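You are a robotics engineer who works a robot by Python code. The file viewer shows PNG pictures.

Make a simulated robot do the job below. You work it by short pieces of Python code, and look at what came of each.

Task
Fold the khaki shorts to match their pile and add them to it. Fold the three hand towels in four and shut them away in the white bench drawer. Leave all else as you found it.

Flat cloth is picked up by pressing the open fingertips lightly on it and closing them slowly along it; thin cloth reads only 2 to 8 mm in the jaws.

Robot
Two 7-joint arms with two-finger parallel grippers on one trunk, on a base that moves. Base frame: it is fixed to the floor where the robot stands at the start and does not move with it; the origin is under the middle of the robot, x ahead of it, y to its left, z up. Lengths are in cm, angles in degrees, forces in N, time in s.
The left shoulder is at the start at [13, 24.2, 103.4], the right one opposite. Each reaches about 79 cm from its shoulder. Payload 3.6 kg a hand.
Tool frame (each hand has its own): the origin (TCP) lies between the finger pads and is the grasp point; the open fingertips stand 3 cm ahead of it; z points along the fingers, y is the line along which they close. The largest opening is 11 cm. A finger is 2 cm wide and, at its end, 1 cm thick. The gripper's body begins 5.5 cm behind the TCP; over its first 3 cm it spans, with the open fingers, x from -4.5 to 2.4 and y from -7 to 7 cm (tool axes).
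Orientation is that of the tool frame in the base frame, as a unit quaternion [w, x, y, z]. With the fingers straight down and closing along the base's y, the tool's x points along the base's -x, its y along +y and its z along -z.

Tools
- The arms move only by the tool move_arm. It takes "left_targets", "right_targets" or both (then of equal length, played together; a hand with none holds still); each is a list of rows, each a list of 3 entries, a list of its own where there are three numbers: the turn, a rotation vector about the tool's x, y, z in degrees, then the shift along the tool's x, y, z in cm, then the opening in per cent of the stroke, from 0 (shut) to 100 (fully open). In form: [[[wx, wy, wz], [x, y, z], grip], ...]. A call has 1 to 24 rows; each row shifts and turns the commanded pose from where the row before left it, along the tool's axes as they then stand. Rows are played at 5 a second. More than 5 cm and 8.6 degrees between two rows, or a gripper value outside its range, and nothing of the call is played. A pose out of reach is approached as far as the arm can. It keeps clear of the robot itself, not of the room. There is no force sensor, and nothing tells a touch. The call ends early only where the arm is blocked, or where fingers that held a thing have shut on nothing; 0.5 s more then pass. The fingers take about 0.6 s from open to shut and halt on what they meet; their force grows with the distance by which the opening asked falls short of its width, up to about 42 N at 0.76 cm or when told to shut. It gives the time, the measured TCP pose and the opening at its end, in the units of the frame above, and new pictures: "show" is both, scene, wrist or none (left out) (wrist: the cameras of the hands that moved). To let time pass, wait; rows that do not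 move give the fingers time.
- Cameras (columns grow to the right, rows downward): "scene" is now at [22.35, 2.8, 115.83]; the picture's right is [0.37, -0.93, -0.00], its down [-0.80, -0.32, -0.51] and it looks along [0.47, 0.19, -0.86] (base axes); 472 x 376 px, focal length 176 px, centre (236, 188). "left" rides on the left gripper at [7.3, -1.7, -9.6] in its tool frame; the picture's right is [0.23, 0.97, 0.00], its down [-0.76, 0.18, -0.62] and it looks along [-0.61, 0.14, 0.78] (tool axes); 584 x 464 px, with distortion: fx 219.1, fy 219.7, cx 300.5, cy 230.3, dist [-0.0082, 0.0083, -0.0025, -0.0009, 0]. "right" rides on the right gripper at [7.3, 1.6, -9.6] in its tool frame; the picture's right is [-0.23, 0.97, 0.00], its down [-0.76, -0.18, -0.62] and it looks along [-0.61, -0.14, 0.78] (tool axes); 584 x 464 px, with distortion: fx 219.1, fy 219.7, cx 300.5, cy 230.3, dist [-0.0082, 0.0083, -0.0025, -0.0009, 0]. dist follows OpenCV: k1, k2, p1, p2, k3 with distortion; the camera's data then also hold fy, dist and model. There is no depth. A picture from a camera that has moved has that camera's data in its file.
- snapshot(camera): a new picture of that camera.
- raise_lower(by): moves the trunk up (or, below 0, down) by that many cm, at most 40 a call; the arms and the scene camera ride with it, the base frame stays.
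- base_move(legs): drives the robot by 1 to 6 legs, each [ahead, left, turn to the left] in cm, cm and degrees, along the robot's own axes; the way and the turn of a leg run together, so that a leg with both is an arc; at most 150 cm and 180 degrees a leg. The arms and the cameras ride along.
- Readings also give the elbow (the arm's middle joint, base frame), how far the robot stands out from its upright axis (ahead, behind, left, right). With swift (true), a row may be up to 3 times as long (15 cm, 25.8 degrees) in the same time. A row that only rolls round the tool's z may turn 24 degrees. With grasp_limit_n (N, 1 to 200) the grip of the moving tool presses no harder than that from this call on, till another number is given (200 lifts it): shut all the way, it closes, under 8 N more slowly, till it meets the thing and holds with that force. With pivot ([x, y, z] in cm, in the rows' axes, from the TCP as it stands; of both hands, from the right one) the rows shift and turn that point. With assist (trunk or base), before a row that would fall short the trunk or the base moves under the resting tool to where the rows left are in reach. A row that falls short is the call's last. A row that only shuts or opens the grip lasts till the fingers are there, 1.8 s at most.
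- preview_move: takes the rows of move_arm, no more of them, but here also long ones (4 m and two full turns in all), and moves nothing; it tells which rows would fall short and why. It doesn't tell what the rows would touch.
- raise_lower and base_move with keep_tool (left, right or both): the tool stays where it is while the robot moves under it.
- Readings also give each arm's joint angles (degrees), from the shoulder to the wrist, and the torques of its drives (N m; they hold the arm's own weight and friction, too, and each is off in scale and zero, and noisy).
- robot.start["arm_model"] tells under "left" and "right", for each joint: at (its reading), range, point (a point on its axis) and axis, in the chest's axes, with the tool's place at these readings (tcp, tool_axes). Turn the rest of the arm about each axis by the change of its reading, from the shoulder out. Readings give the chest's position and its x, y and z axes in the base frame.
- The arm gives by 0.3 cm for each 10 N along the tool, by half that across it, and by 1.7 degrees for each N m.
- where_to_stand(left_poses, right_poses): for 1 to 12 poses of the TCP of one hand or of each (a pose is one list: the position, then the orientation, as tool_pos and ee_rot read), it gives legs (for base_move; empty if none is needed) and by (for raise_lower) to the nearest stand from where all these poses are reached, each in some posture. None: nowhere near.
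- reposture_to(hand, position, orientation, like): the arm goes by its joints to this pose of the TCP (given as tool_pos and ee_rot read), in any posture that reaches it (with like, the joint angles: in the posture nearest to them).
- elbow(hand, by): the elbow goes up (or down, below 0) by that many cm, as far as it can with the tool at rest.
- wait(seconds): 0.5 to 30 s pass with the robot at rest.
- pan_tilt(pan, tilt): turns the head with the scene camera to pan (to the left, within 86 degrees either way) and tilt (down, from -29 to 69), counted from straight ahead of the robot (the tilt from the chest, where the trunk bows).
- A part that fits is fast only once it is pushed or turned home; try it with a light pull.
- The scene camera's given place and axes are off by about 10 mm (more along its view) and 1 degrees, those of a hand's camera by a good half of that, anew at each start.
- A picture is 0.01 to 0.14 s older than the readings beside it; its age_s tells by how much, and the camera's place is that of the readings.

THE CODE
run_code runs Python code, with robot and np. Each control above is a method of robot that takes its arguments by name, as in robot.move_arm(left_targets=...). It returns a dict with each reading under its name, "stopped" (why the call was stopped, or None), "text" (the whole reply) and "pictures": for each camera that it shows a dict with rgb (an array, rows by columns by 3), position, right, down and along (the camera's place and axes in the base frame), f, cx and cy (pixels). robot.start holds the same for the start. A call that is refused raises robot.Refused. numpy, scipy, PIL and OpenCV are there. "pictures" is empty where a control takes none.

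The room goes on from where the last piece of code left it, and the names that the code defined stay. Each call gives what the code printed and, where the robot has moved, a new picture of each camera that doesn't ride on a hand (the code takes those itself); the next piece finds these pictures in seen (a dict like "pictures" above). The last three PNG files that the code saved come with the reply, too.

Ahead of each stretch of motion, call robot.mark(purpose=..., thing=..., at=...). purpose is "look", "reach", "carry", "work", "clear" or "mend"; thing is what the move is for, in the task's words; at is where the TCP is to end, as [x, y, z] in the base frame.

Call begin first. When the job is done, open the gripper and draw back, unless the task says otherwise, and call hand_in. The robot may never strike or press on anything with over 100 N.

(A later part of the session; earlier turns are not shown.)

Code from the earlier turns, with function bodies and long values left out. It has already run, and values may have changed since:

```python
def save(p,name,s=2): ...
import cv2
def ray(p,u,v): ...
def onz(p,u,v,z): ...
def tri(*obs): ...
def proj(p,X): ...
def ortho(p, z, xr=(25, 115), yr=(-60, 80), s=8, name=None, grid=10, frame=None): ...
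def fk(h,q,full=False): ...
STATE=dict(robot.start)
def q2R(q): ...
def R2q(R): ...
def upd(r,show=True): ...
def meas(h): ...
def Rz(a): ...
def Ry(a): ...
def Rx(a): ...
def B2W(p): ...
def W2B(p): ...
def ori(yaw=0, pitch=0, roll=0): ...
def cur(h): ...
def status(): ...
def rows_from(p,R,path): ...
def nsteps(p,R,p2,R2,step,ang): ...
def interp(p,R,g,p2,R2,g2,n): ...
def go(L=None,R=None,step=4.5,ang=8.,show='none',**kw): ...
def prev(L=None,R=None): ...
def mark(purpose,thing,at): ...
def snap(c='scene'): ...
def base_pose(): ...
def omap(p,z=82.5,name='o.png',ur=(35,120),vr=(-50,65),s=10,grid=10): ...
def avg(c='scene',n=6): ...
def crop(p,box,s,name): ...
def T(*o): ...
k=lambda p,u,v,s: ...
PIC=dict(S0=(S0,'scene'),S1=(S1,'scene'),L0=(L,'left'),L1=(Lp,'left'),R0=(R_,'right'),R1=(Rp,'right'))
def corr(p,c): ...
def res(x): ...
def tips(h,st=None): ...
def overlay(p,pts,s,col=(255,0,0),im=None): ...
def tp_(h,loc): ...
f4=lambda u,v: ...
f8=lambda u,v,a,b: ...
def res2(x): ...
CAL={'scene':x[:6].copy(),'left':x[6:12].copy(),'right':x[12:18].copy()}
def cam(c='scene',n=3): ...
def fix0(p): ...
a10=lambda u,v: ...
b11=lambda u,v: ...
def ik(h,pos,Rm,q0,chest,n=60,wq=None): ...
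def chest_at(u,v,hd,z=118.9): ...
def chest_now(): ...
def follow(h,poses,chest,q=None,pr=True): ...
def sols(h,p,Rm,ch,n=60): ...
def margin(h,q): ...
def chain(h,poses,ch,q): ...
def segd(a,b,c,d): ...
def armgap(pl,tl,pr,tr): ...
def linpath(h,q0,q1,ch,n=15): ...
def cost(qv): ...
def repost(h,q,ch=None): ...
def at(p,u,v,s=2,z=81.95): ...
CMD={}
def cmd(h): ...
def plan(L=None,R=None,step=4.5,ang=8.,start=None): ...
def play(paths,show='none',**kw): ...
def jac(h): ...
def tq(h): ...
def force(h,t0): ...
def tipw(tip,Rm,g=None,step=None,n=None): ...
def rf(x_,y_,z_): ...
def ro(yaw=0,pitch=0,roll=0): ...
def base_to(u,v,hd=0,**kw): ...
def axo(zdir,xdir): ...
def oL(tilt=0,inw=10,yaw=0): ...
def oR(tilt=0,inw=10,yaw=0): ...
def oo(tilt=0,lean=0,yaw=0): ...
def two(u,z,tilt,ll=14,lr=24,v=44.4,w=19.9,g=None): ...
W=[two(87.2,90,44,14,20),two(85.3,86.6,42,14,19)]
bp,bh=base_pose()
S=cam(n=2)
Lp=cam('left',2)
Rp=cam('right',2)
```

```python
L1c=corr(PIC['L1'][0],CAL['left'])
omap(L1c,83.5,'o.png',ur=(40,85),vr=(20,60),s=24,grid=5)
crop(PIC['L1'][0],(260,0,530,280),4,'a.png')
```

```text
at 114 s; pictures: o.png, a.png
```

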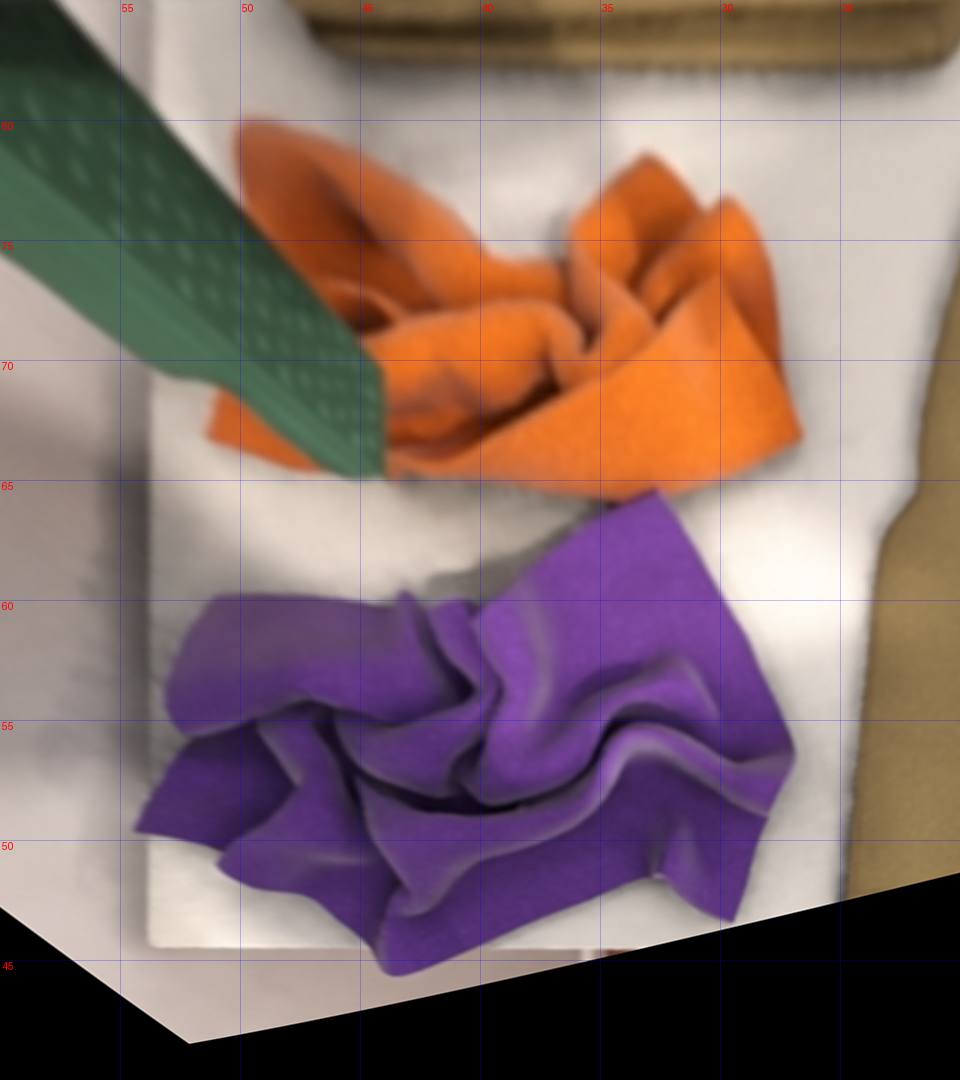

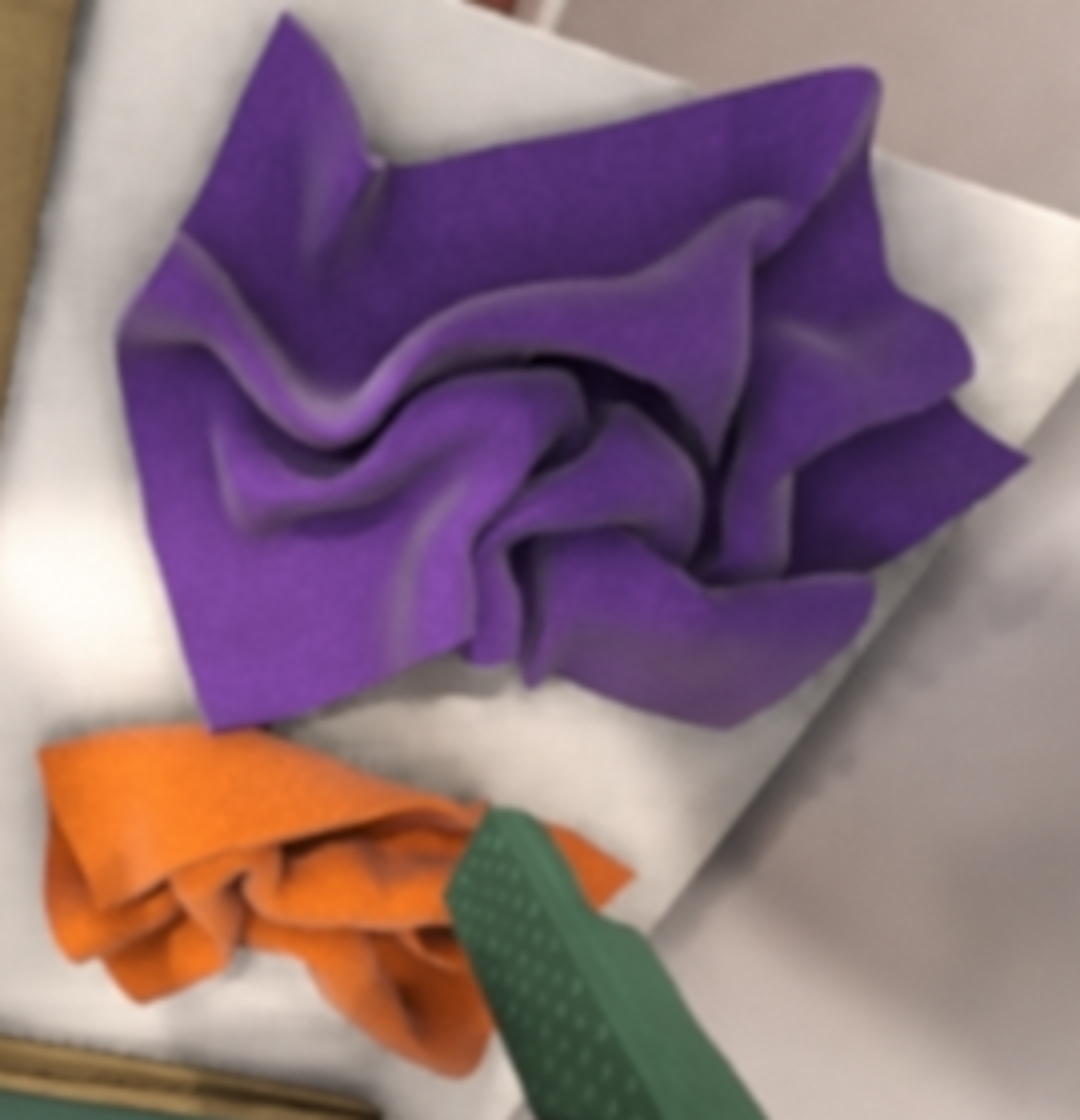

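```python
mark('reach','purple hand towel',(47,30,90))
Lw=[(rf(68,9,100),ro(-95,-5,22),40)];Rw=[(rf(62,-16,100),ro(-55,5,15),40)]
r=prev(Lw,Rw)
go(Lw,Rw);status()
r=base_to(18,-10,35);status()
Lw=[tipw((47.3,30,88),ori(-71),40)];Rw=[tipw((68,22,93),ori(10,12),40)]
r=prev(Lw,Rw)
ch=chest_now();follow('left',[w[:2] for w in Lw],ch)
```

```text
every row is in reach
left p [ 75.76  25.43 100.1 ] z [ 0.37  0.11 -0.92] y [0.93 0.03 0.38] w 4.42 q [108.9, 15.0, -85.4, 67.0, 105.6, -103.7, -11.8] elb [ 45.9   40.82 113.7 ]
right p [ 73.71  -0.1  100.09] z [ 0.25  0.12 -0.96] y [0.68 0.69 0.26] w 4.42 q [121.2, 31.4, -102.6, 85.6, -110.3, 89.8, -98.7] elb [ 52.61 -26.38 118.5 ]
base [10.09  5.91] 9.0 chest [ 18.3    6.72 110.78] out [72.0, 31.0, 36.0, 46.0] t 115.4
left p [ 68.08  36.52 100.11] z [ 0.29  0.26 -0.92] y [0.82 0.44 0.38] w 4.42 q [108.8, 15.0, -85.4, 67.0, 105.6, -103.7, -11.9] elb [ 34.41  37.11 113.7 ]
right p [ 77.53  12.69 100.11] z [ 0.17  0.22 -0.96] y [0.3  0.92 0.26] w 4.42 q [121.2, 31.4, -102.6, 85.5, -110.3, 90.0, -98.8] elb [ 70.25 -20.15 118.49]
base [ 18.16 -10.24] 35.1 chest [ 24.81  -5.72 110.79] out [72.0, 30.0, 36.0, 46.0] t 117.2
every row is in reach
left [47.3 30.  91. ] err 0.0 [ 103.   41.  -90.  113.  125. -109.    1.] elb [ 22.  45. 110.] sh-wr 37.9
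at 117 s; pictures: scene
```

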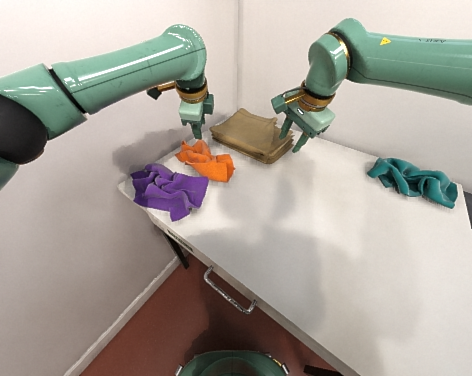

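```python
Rw=[tipw((68,20,92),ori(15,10),40)]
go(Lw,Rw);status()
S=cam(n=2);Lp=cam('left',2);save(Lp,'left.png');Rp=cam('right',2);save(Rp,'right.png')
```

```text
left p [47.28 29.94 91.04] z [-0.  0. -1.] y [ 0.94  0.33 -0.  ] w 4.42 q [103.7, 41.4, -91.2, 113.5, 124.6, -108.2, 0.7] elb [ 22.43  44.82 110.5 ]
right p [67.5  19.86 94.94] z [ 0.17  0.04 -0.98] y [-0.26  0.97 -0.  ] w 4.42 q [119.8, 10.6, -108.2, 80.3, -109.2, 93.3, -120.4] elb [ 66.62  -9.5  118.5 ]
base [ 18.16 -10.24] 35.1 chest [ 24.82  -5.74 110.79] out [62.0, 30.0, 49.0, 35.0] t 118.9
at 119 s; pictures: scene, left.png, right.png
```

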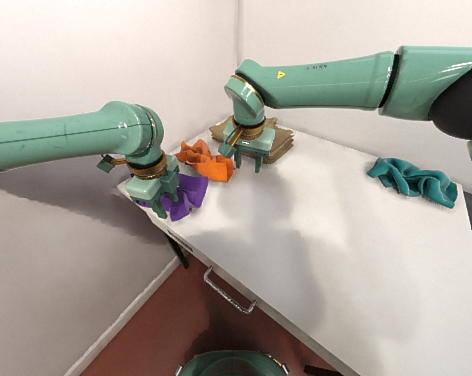

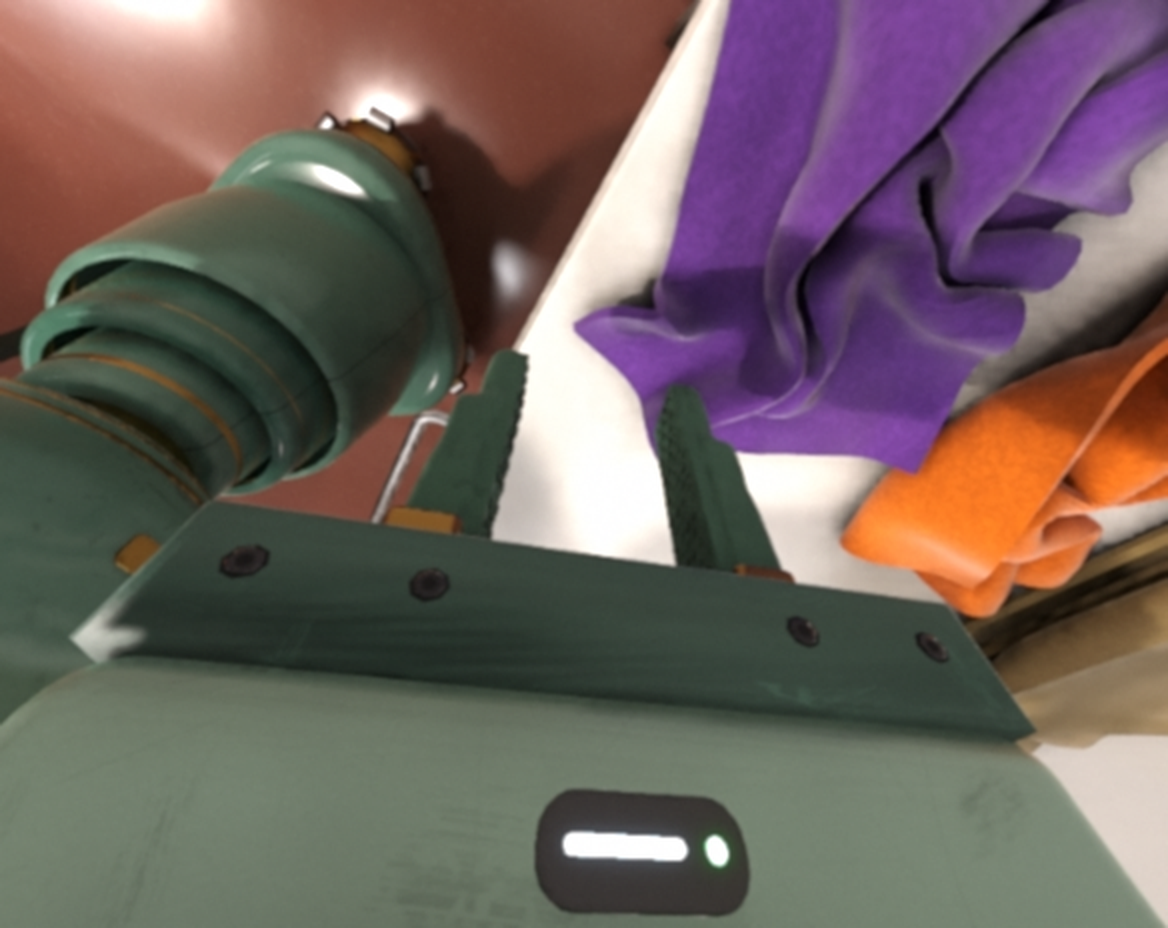

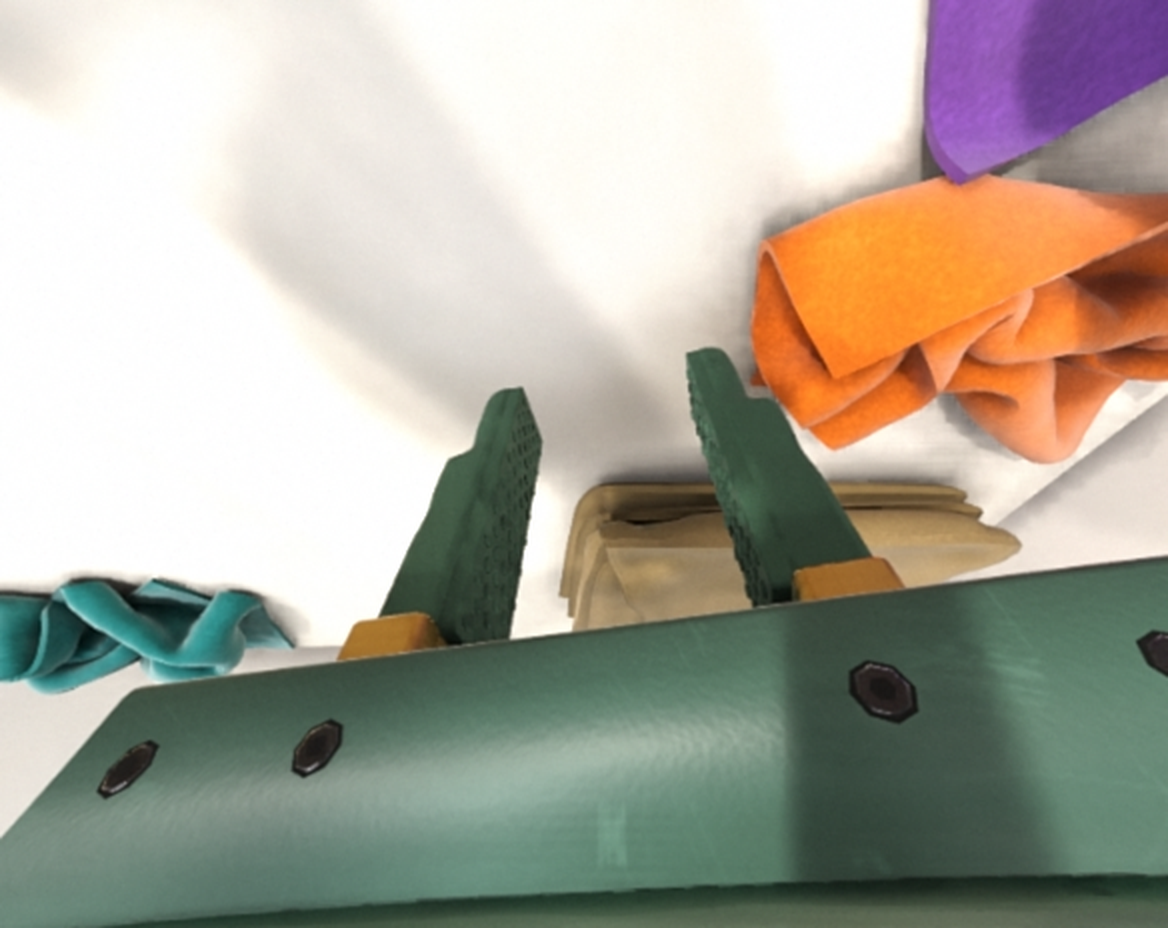

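```python
p1,e=T(k(Lp,575,326,2),k(L1c,664,6,2));print('p1',p1,e)
p3,e=T(k(Lp,918,473,2),k(L1c,626,365,2),k(Rp,961,184,2));print('p3',p3,e)
print('edge',at(Lp,640,400,z=82.3),at(Lp,650,310,z=83),at(Rp,926,125,z=82.4),at(Rp,930,5,z=82.3),at(Rp,1160,80,z=83))
d=np.array([0.945,0.326,0])
c=np.array([p1[0],p1[1],0])+d*1.0
mark('work','purple hand towel',c+[0,0,85])
go([tipw(c+[0,0,83.5],ori(-71),40)])
t0=tq('left')
go([tipw(c+[0,0,81.9],ori(-71),40)],step=1)
print(CMD['left'][0],cur('left')[0],force('left',t0))
Lp2=cam('left',2);save(Lp2,'left.png')
```

```text
p1 [46.44 29.62 82.9 ] [0.04, 0.04]
p3 [64.33 32.68 84.14] [0.17, 0.14, 0.29]
edge [50.94 27.91 82.3 ] [48.59 31.8  83.  ] [63.23 31.78 82.4 ] [60.37 30.08 82.3 ] [61.85 38.54 83.  ]
[47.39 29.95 84.9 ] [47.37 29.89 85.19] [-0.57  0.62  7.15]
at 121 s; pictures: scene, left.png
```

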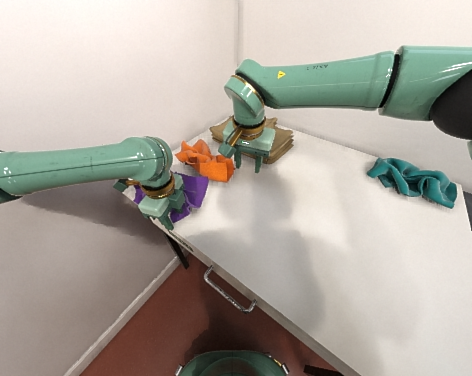

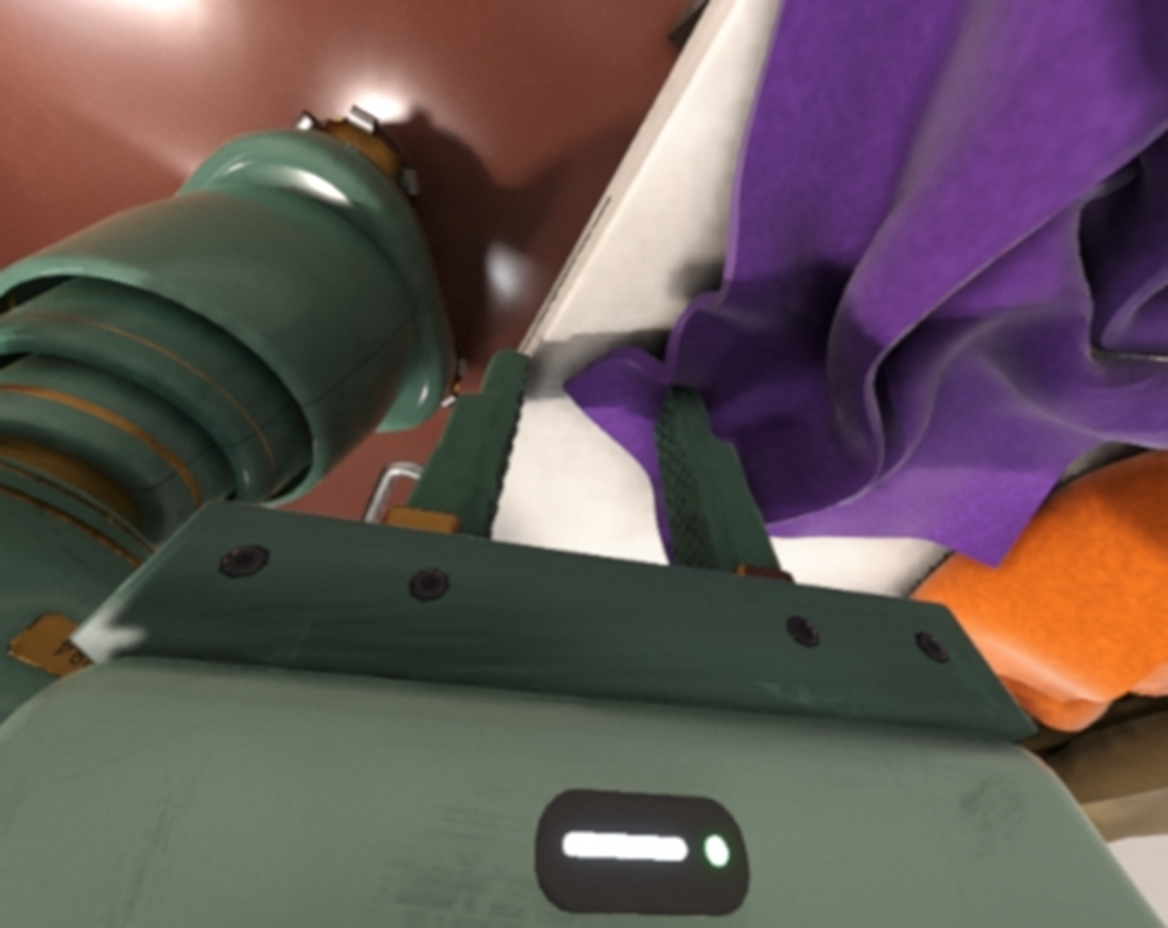

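```python
go([tipw(c+d*1.9+[0,0,81.95],ori(-71),0,None,6),(None,None,0,None,2)])
print(STATE['left_gripper_width'])
go([tipw((47,30,86),ori(-60)),tipw((42.5,28,89),ori(-35))],step=2.5)
status()
Lp=cam('left',2);save(Lp,'left.png');Rp=cam('right',2);save(Rp,'right.png');S=cam(n=2);save(S,'scene.png',3)
```

```text
0.33
left p [42.51 27.96 92.02] z [-0.  0. -1.] y [0.57 0.82 0.  ] w 0.33 q [111.0, 46.5, -97.6, 125.5, 125.6, -103.2, 40.5] elb [ 19.6   45.46 113.2 ]
right p [67.45 19.84 94.92] z [ 0.17  0.04 -0.98] y [-0.26  0.97 -0.  ] w 4.42 q [119.8, 10.7, -108.2, 80.5, -109.3, 93.2, -120.2] elb [ 66.62  -9.5  118.5 ]
base [ 18.16 -10.24] 35.1 chest [ 24.79  -5.71 110.77] out [62.0, 30.0, 51.0, 35.0] t 124.0
at 124 s; pictures: scene, left.png, right.png, scene.png
```

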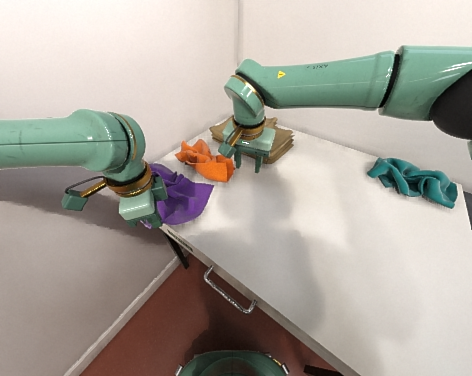

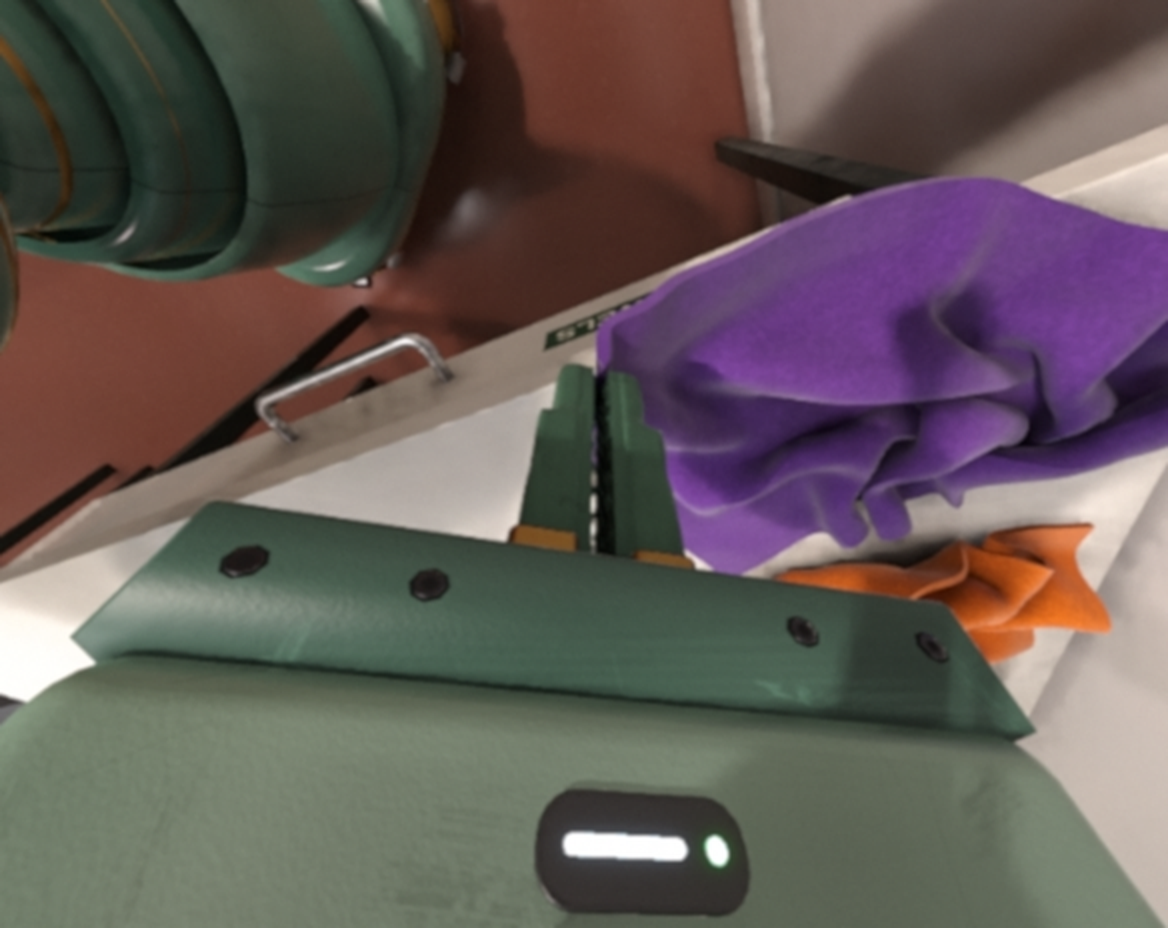

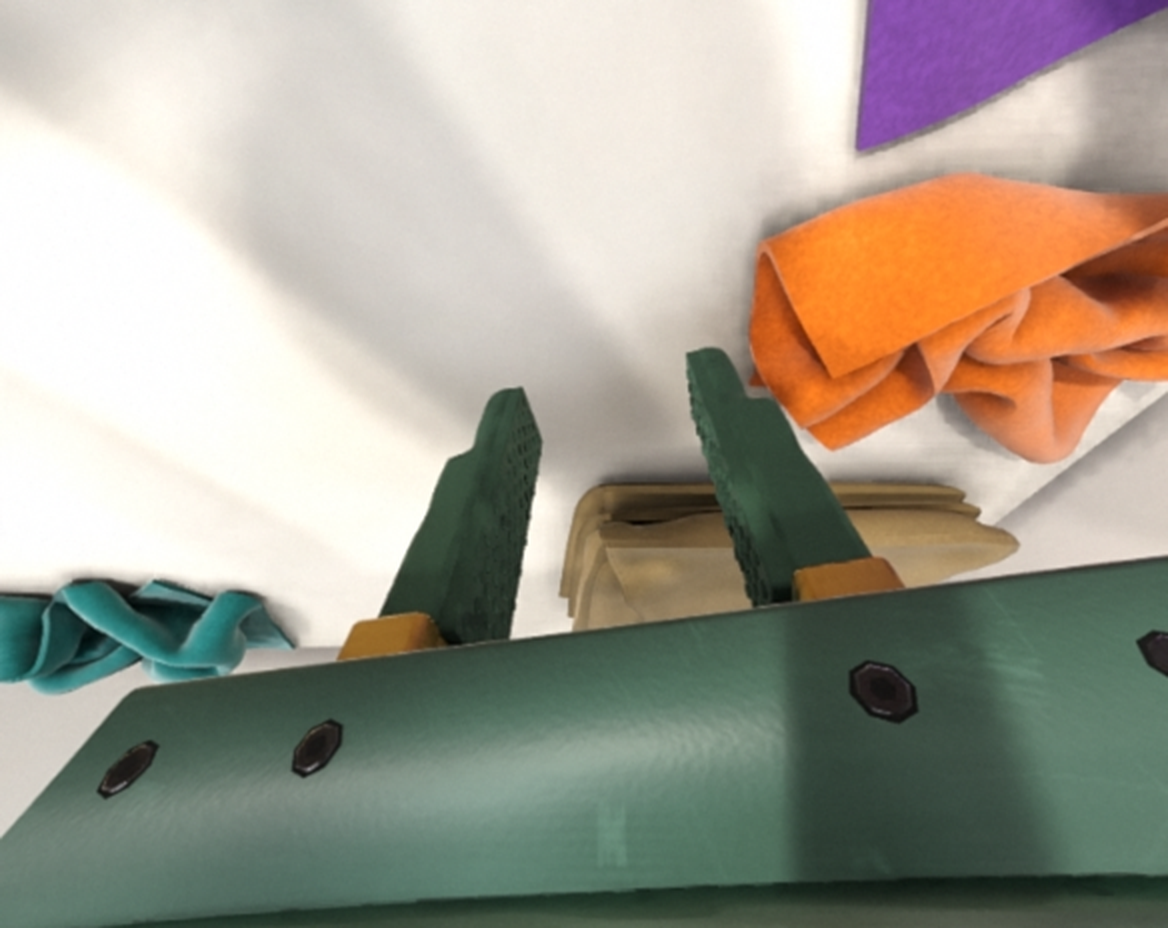

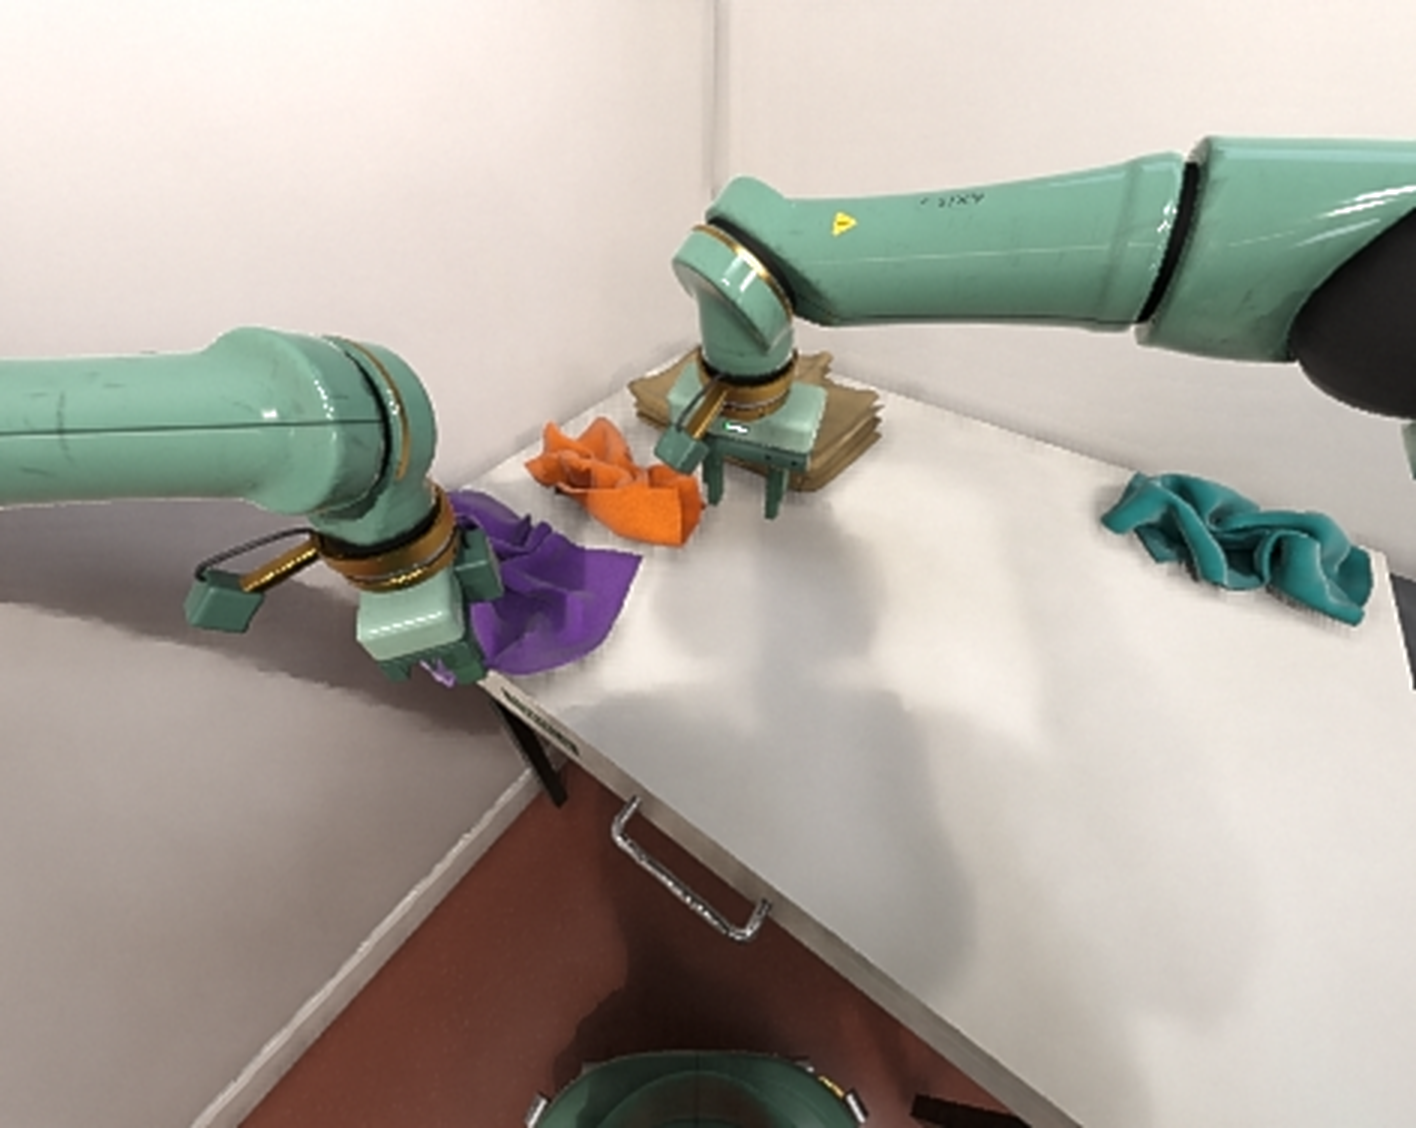

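```python
p3,e=T(k(Rp,858,151,2),k(S,642,556,3));print(p3,e)
a=at(Rp,868,5,z=p3[2])-p3;b=at(Rp,990,100,z=p3[2])-p3;a/=np.linalg.norm(a);b/=np.linalg.norm(b);print(a,b,(a+b)/np.linalg.norm(a+b))
print('edge',at(S,620,612,3,82.2),at(S,590,655,3,82.2))
def pinch_pose(tipc,yaw,side=1,bite=3.2,op=40,pitch=0):
    # side=+1: the cloth lies on the tool's +y side of the corner tip
    d=side*(Rz(yaw)@np.array([0,1.,0]));half=op*0.11/2
    c=np.array([tipc[0],tipc[1],0])+d*(bite-half)
    return c,c+d*(half-0.3),ori(yaw,pitch)
yaw=55
c,c2,Rm=pinch_pose(p3+a*0.5,yaw)
Rw=[tipw(c+[0,0,88],Rm),tipw(c+[0,0,81.9],Rm)]
r=prev(None,Rw)
```

```text
[64.11 29.79 82.04] [0.03, 0.03]
[-0.92 -0.39  0.  ] [-0.37  0.93  0.  ] [-0.92  0.39  0.  ]
edge [56.76 26.49 82.2 ] [51.32 25.4  82.2 ]
right hand would fall short: row 1, 2 (row 1: joint 7 at its end (1 is at the shoulder); short by 1.2 cm and 4.0 degrees; another posture of the arm reaches the last pose; with assist the robot looks for a place from which the rows are in reach)
at 124 s; pictures: scene
```

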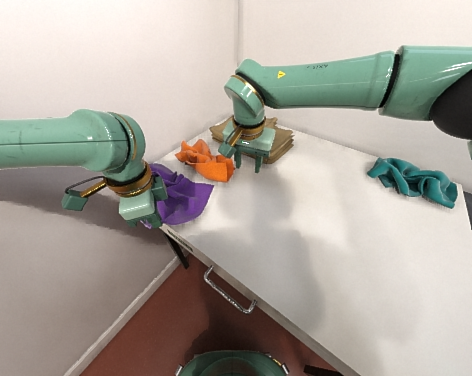

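```python
c,c2,Rm=pinch_pose(p3+a*0.9,40,bite=3.0)
Rw=[tipw(c+[0,0,88],Rm),tipw(c+[0,0,83.5],Rm)]
r=prev(None,Rw)
def touch(h,c,Rm,z=81.9,g=None):
    t0=tq(h)
    go(**{h[0].upper():[tipw(np.array([c[0],c[1],z]),Rm,g)]},step=1)
    f=force(h,t0);print(h,'touch',CMD[h][0],cur(h)[0],f);return f
if 'every row' in r['text']:
    mark('work','purple hand towel',c+[0,0,85])
    go(None,Rw);f=touch('right',c,Rm,81.95)
    Rp=cam('right',2);save(Rp,'right.png');status()
```

```text
every row is in reach
right touch [62.76 30.06 84.95] [62.75 30.09 85.27] [-1.4  -3.18  8.95]
left p [42.42 27.93 92.04] z [-0.  0. -1.] y [0.57 0.82 0.  ] w 0.33 q [111.0, 46.5, -97.6, 125.5, 125.5, -103.2, 40.6] elb [ 19.6   45.46 113.2 ]
right p [62.75 30.09 85.27] z [-0.  0. -1.] y [-0.64  0.77  0.  ] w 4.4 q [102.7, -17.7, -111.0, 32.5, -100.5, 93.9, -164.4] elb [ 56.87   2.13 109.12]
base [ 18.16 -10.24] 35.1 chest [ 24.72  -5.78 110.83] out [65.0, 30.0, 51.0, 31.0] t 126.5
at 126 s; pictures: scene, right.png
```

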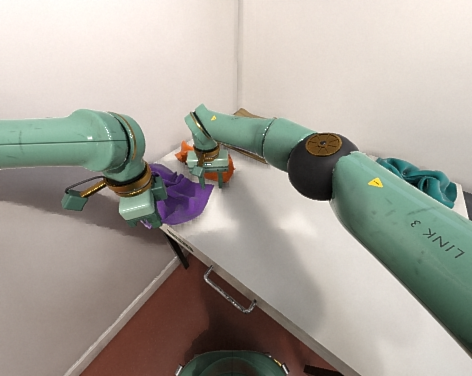

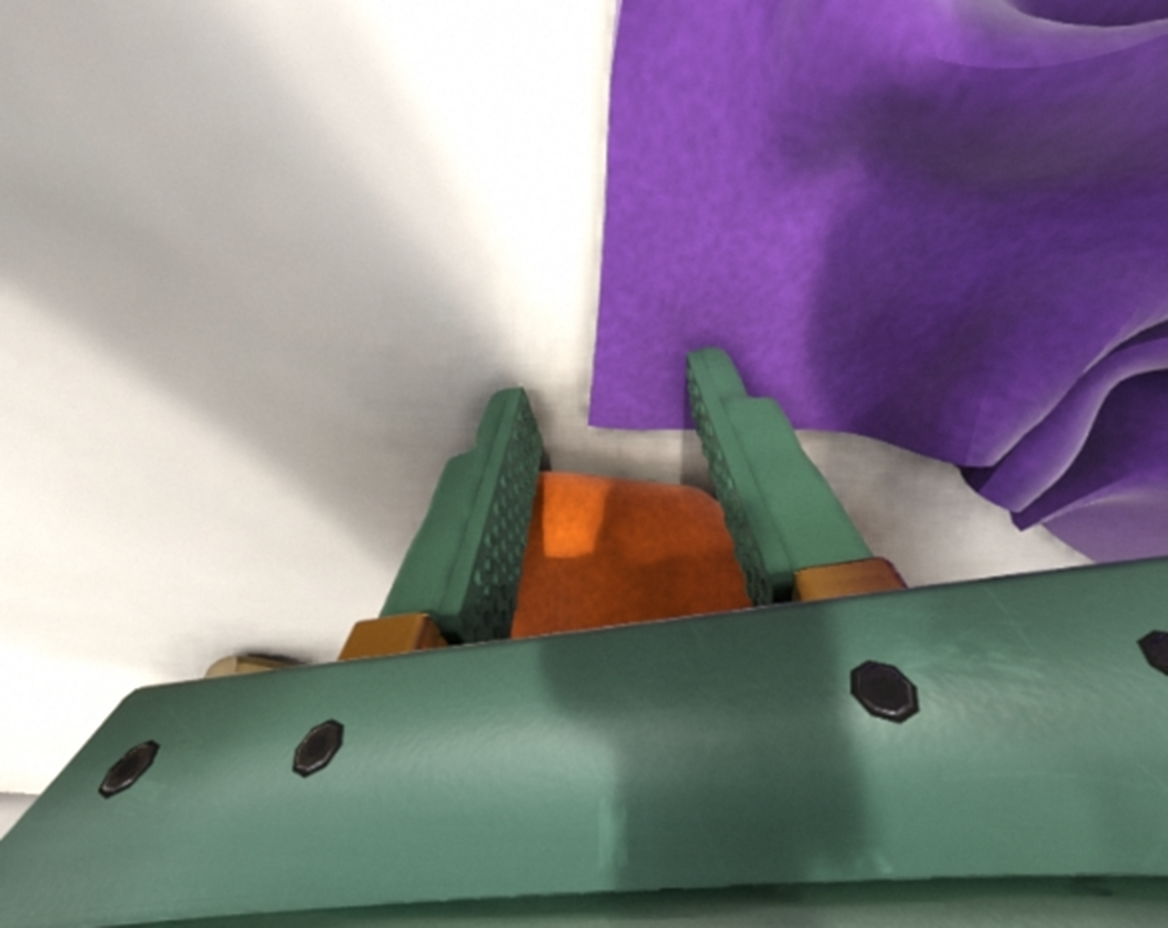

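```python
go(None,[tipw(c2+[0,0,82.0],Rm,0,None,6),(None,None,0,None,2)])
print(STATE['right_gripper_width'])
go(None,[tipw((62,29.5,87),ori(25))],step=2.5)
print(STATE['right_gripper_width'])
Rp=cam('right',2);save(Rp,'right.png')
```

```text
0.37
0.37
at 130 s; pictures: scene, right.png
```

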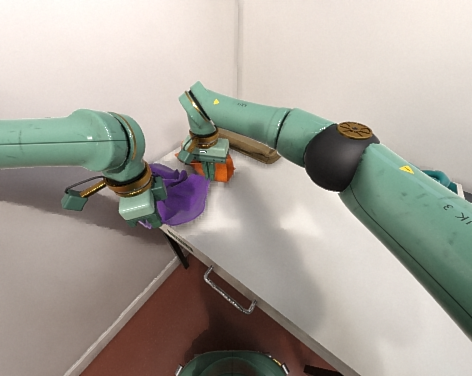

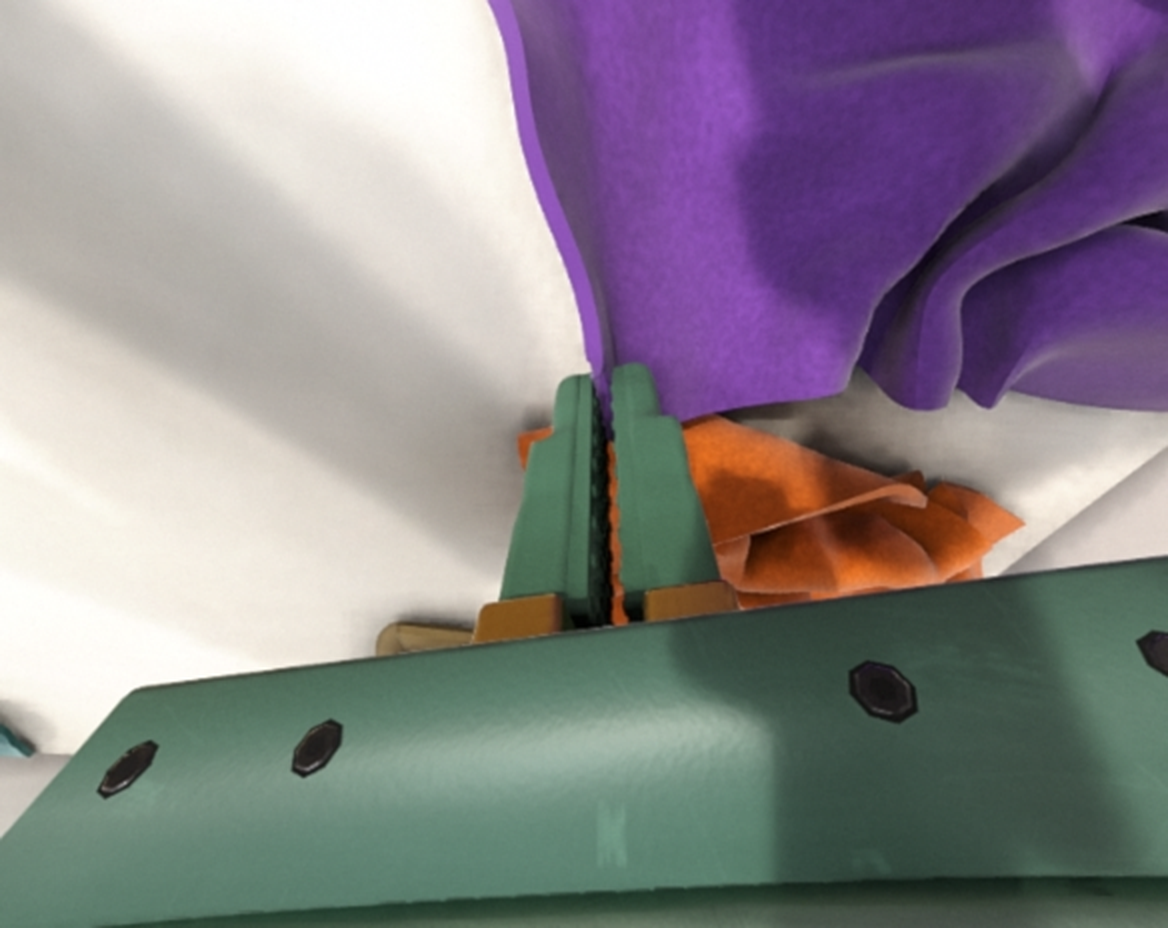

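```python
mark('carry','purple hand towel',(60,3,134))
Lw=[tipw((47,30,98),ori(-40)),tipw(rf(48,11.5,108),ro(-90)@np.eye(3)),tipw(rf(50,11.5,118),Rz(35)@oo(40,-8))]
Rw=[tipw((66,21,98),ori(-15)),tipw(rf(48,-11,108),ro(-85)),tipw(rf(50,-11.5,118),Rz(35)@oo(40,12))]
Lw[1]=tipw(rf(48,11.5,108),Rz(35)@oo(18,-5));Rw[1]=tipw(rf(48,-11,108),Rz(42)@oo(18,8))
r=prev(Lw,Rw)
if 'every row' in r['text']:
    go(Lw,Rw,step=3.5)
    upd(robot.raise_lower(by=14));CMD.clear()
    r=base_to(12,-9,0);status()
    S=cam(n=1);save(S,'scene.png',3);Lp=cam('left',1);save(Lp,'left.png');Rp=cam('right',1);save(Rp,'right.png')
```

```text
every row is in reach
left p [ 60.15   3.18 134.31] z [ 0.64 -0.13 -0.75] y [0.76 0.01 0.65] w 0.24 q [128.4, 37.1, -83.3, 108.0, 120.4, -104.1, 13.0] elb [ 39.26  31.71 139.39]
right p [ 60.51 -20.76 134.19] z [ 0.63  0.21 -0.75] y [0.76 0.   0.64] w 0.35 q [123.8, 38.9, -78.2, 108.9, -125.7, 103.8, -53.5] elb [ 40.85 -50.45 137.61]
base [11.95 -9.1 ] 1.1 chest [ 15.59  -9.31 124.87] out [51.0, 31.0, 47.0, 49.0] t 137.9
at 139 s; pictures: scene, scene.png, left.png, right.png
```

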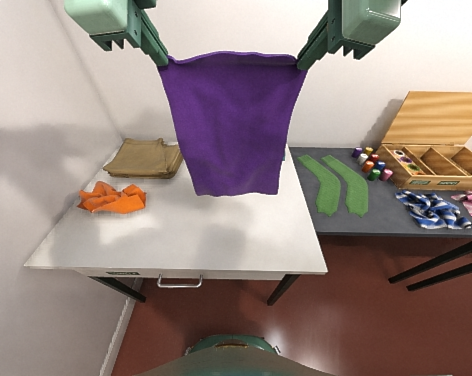

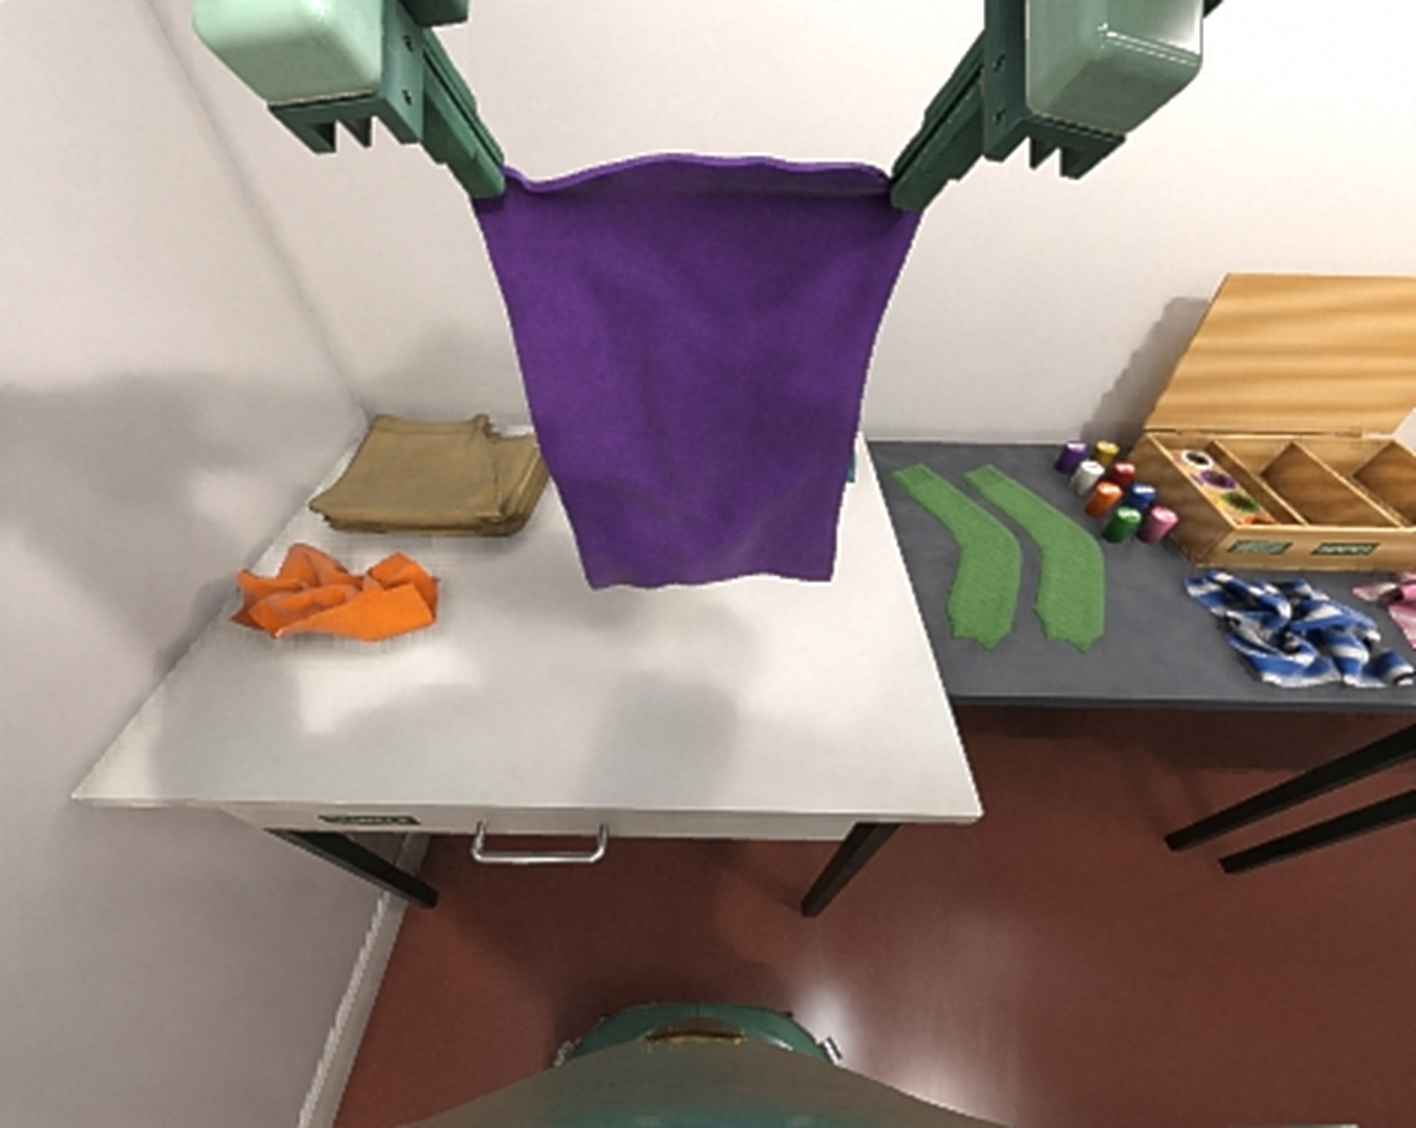

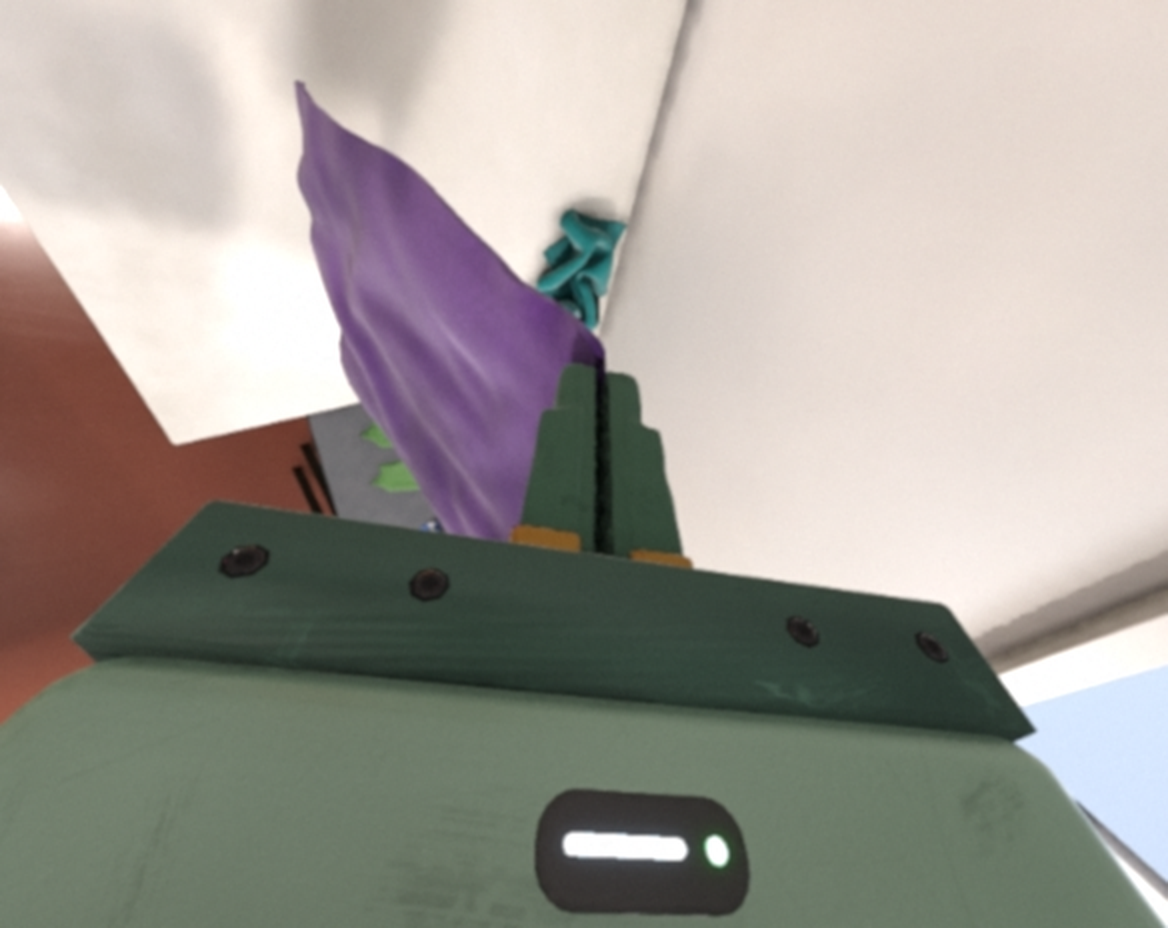

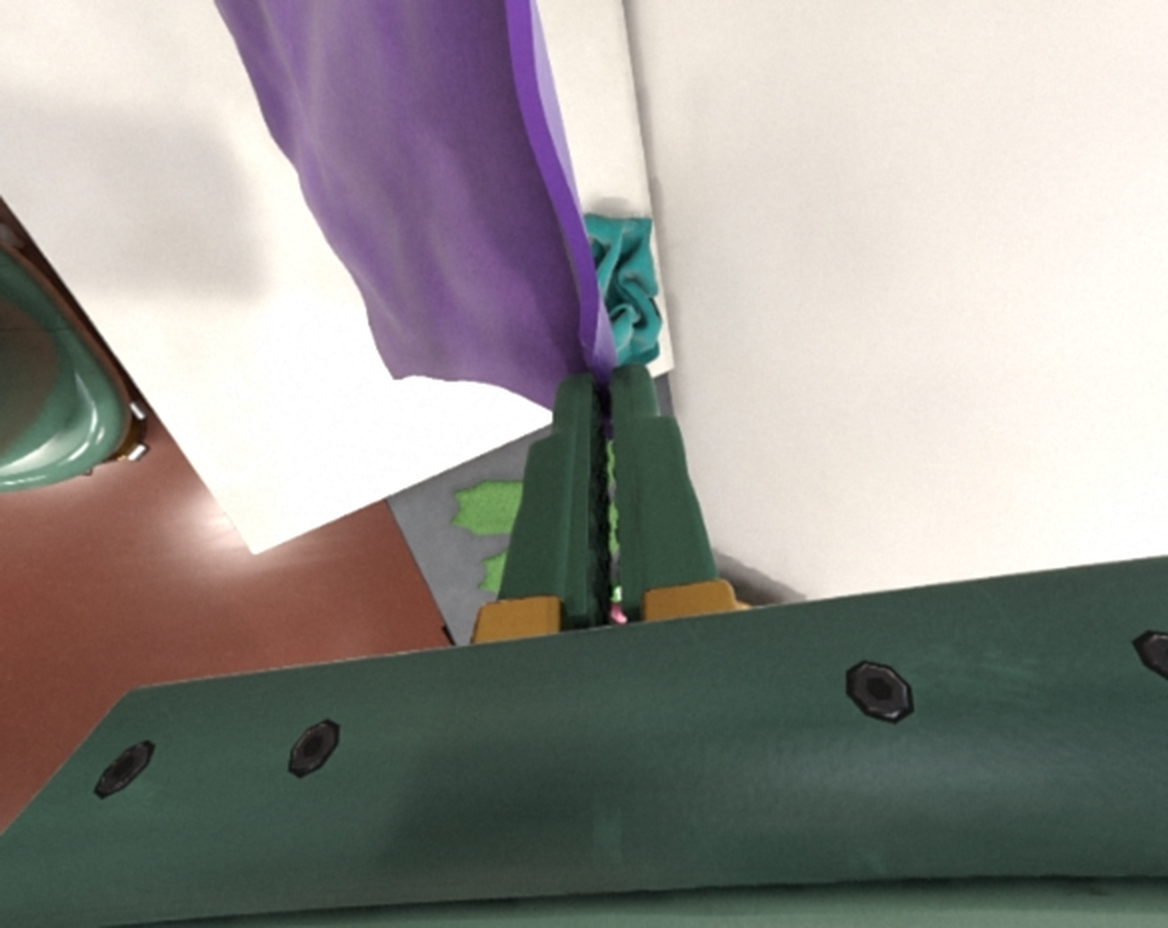

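```python
S=cam(n=1);Lp=cam('left',1);Rp=cam('right',1)
def hmask(p,col):
    hsv=cv2.cvtColor(p['rgb'],cv2.COLOR_RGB2HSV).astype(int);h,s_,v=hsv[...,0],hsv[...,1],hsv[...,2]
    if col=='purple': m=(h>125)&(h<160)&(s_>45)
    if col=='orange': m=(h>3)&(h<17)&(s_>150)&(v>90)
    if col=='teal': m=(h>82)&(h<100)&(s_>120)
    return m
save(S,'scene.png',3);save(Lp,'left.png');save(Rp,'right.png')
print(STATE['time_s'],STATE['left_gripper_width'])
for h in('left','right'):
    p,Rm=cur(h);print(h,'tip',p+3*Rm[:,2])
```

```text
137.9 0.24
left tip [ 62.08   2.78 132.05]
right tip [ 62.39 -20.12 131.95]
at 141 s; pictures: scene.png, left.png, right.png
```

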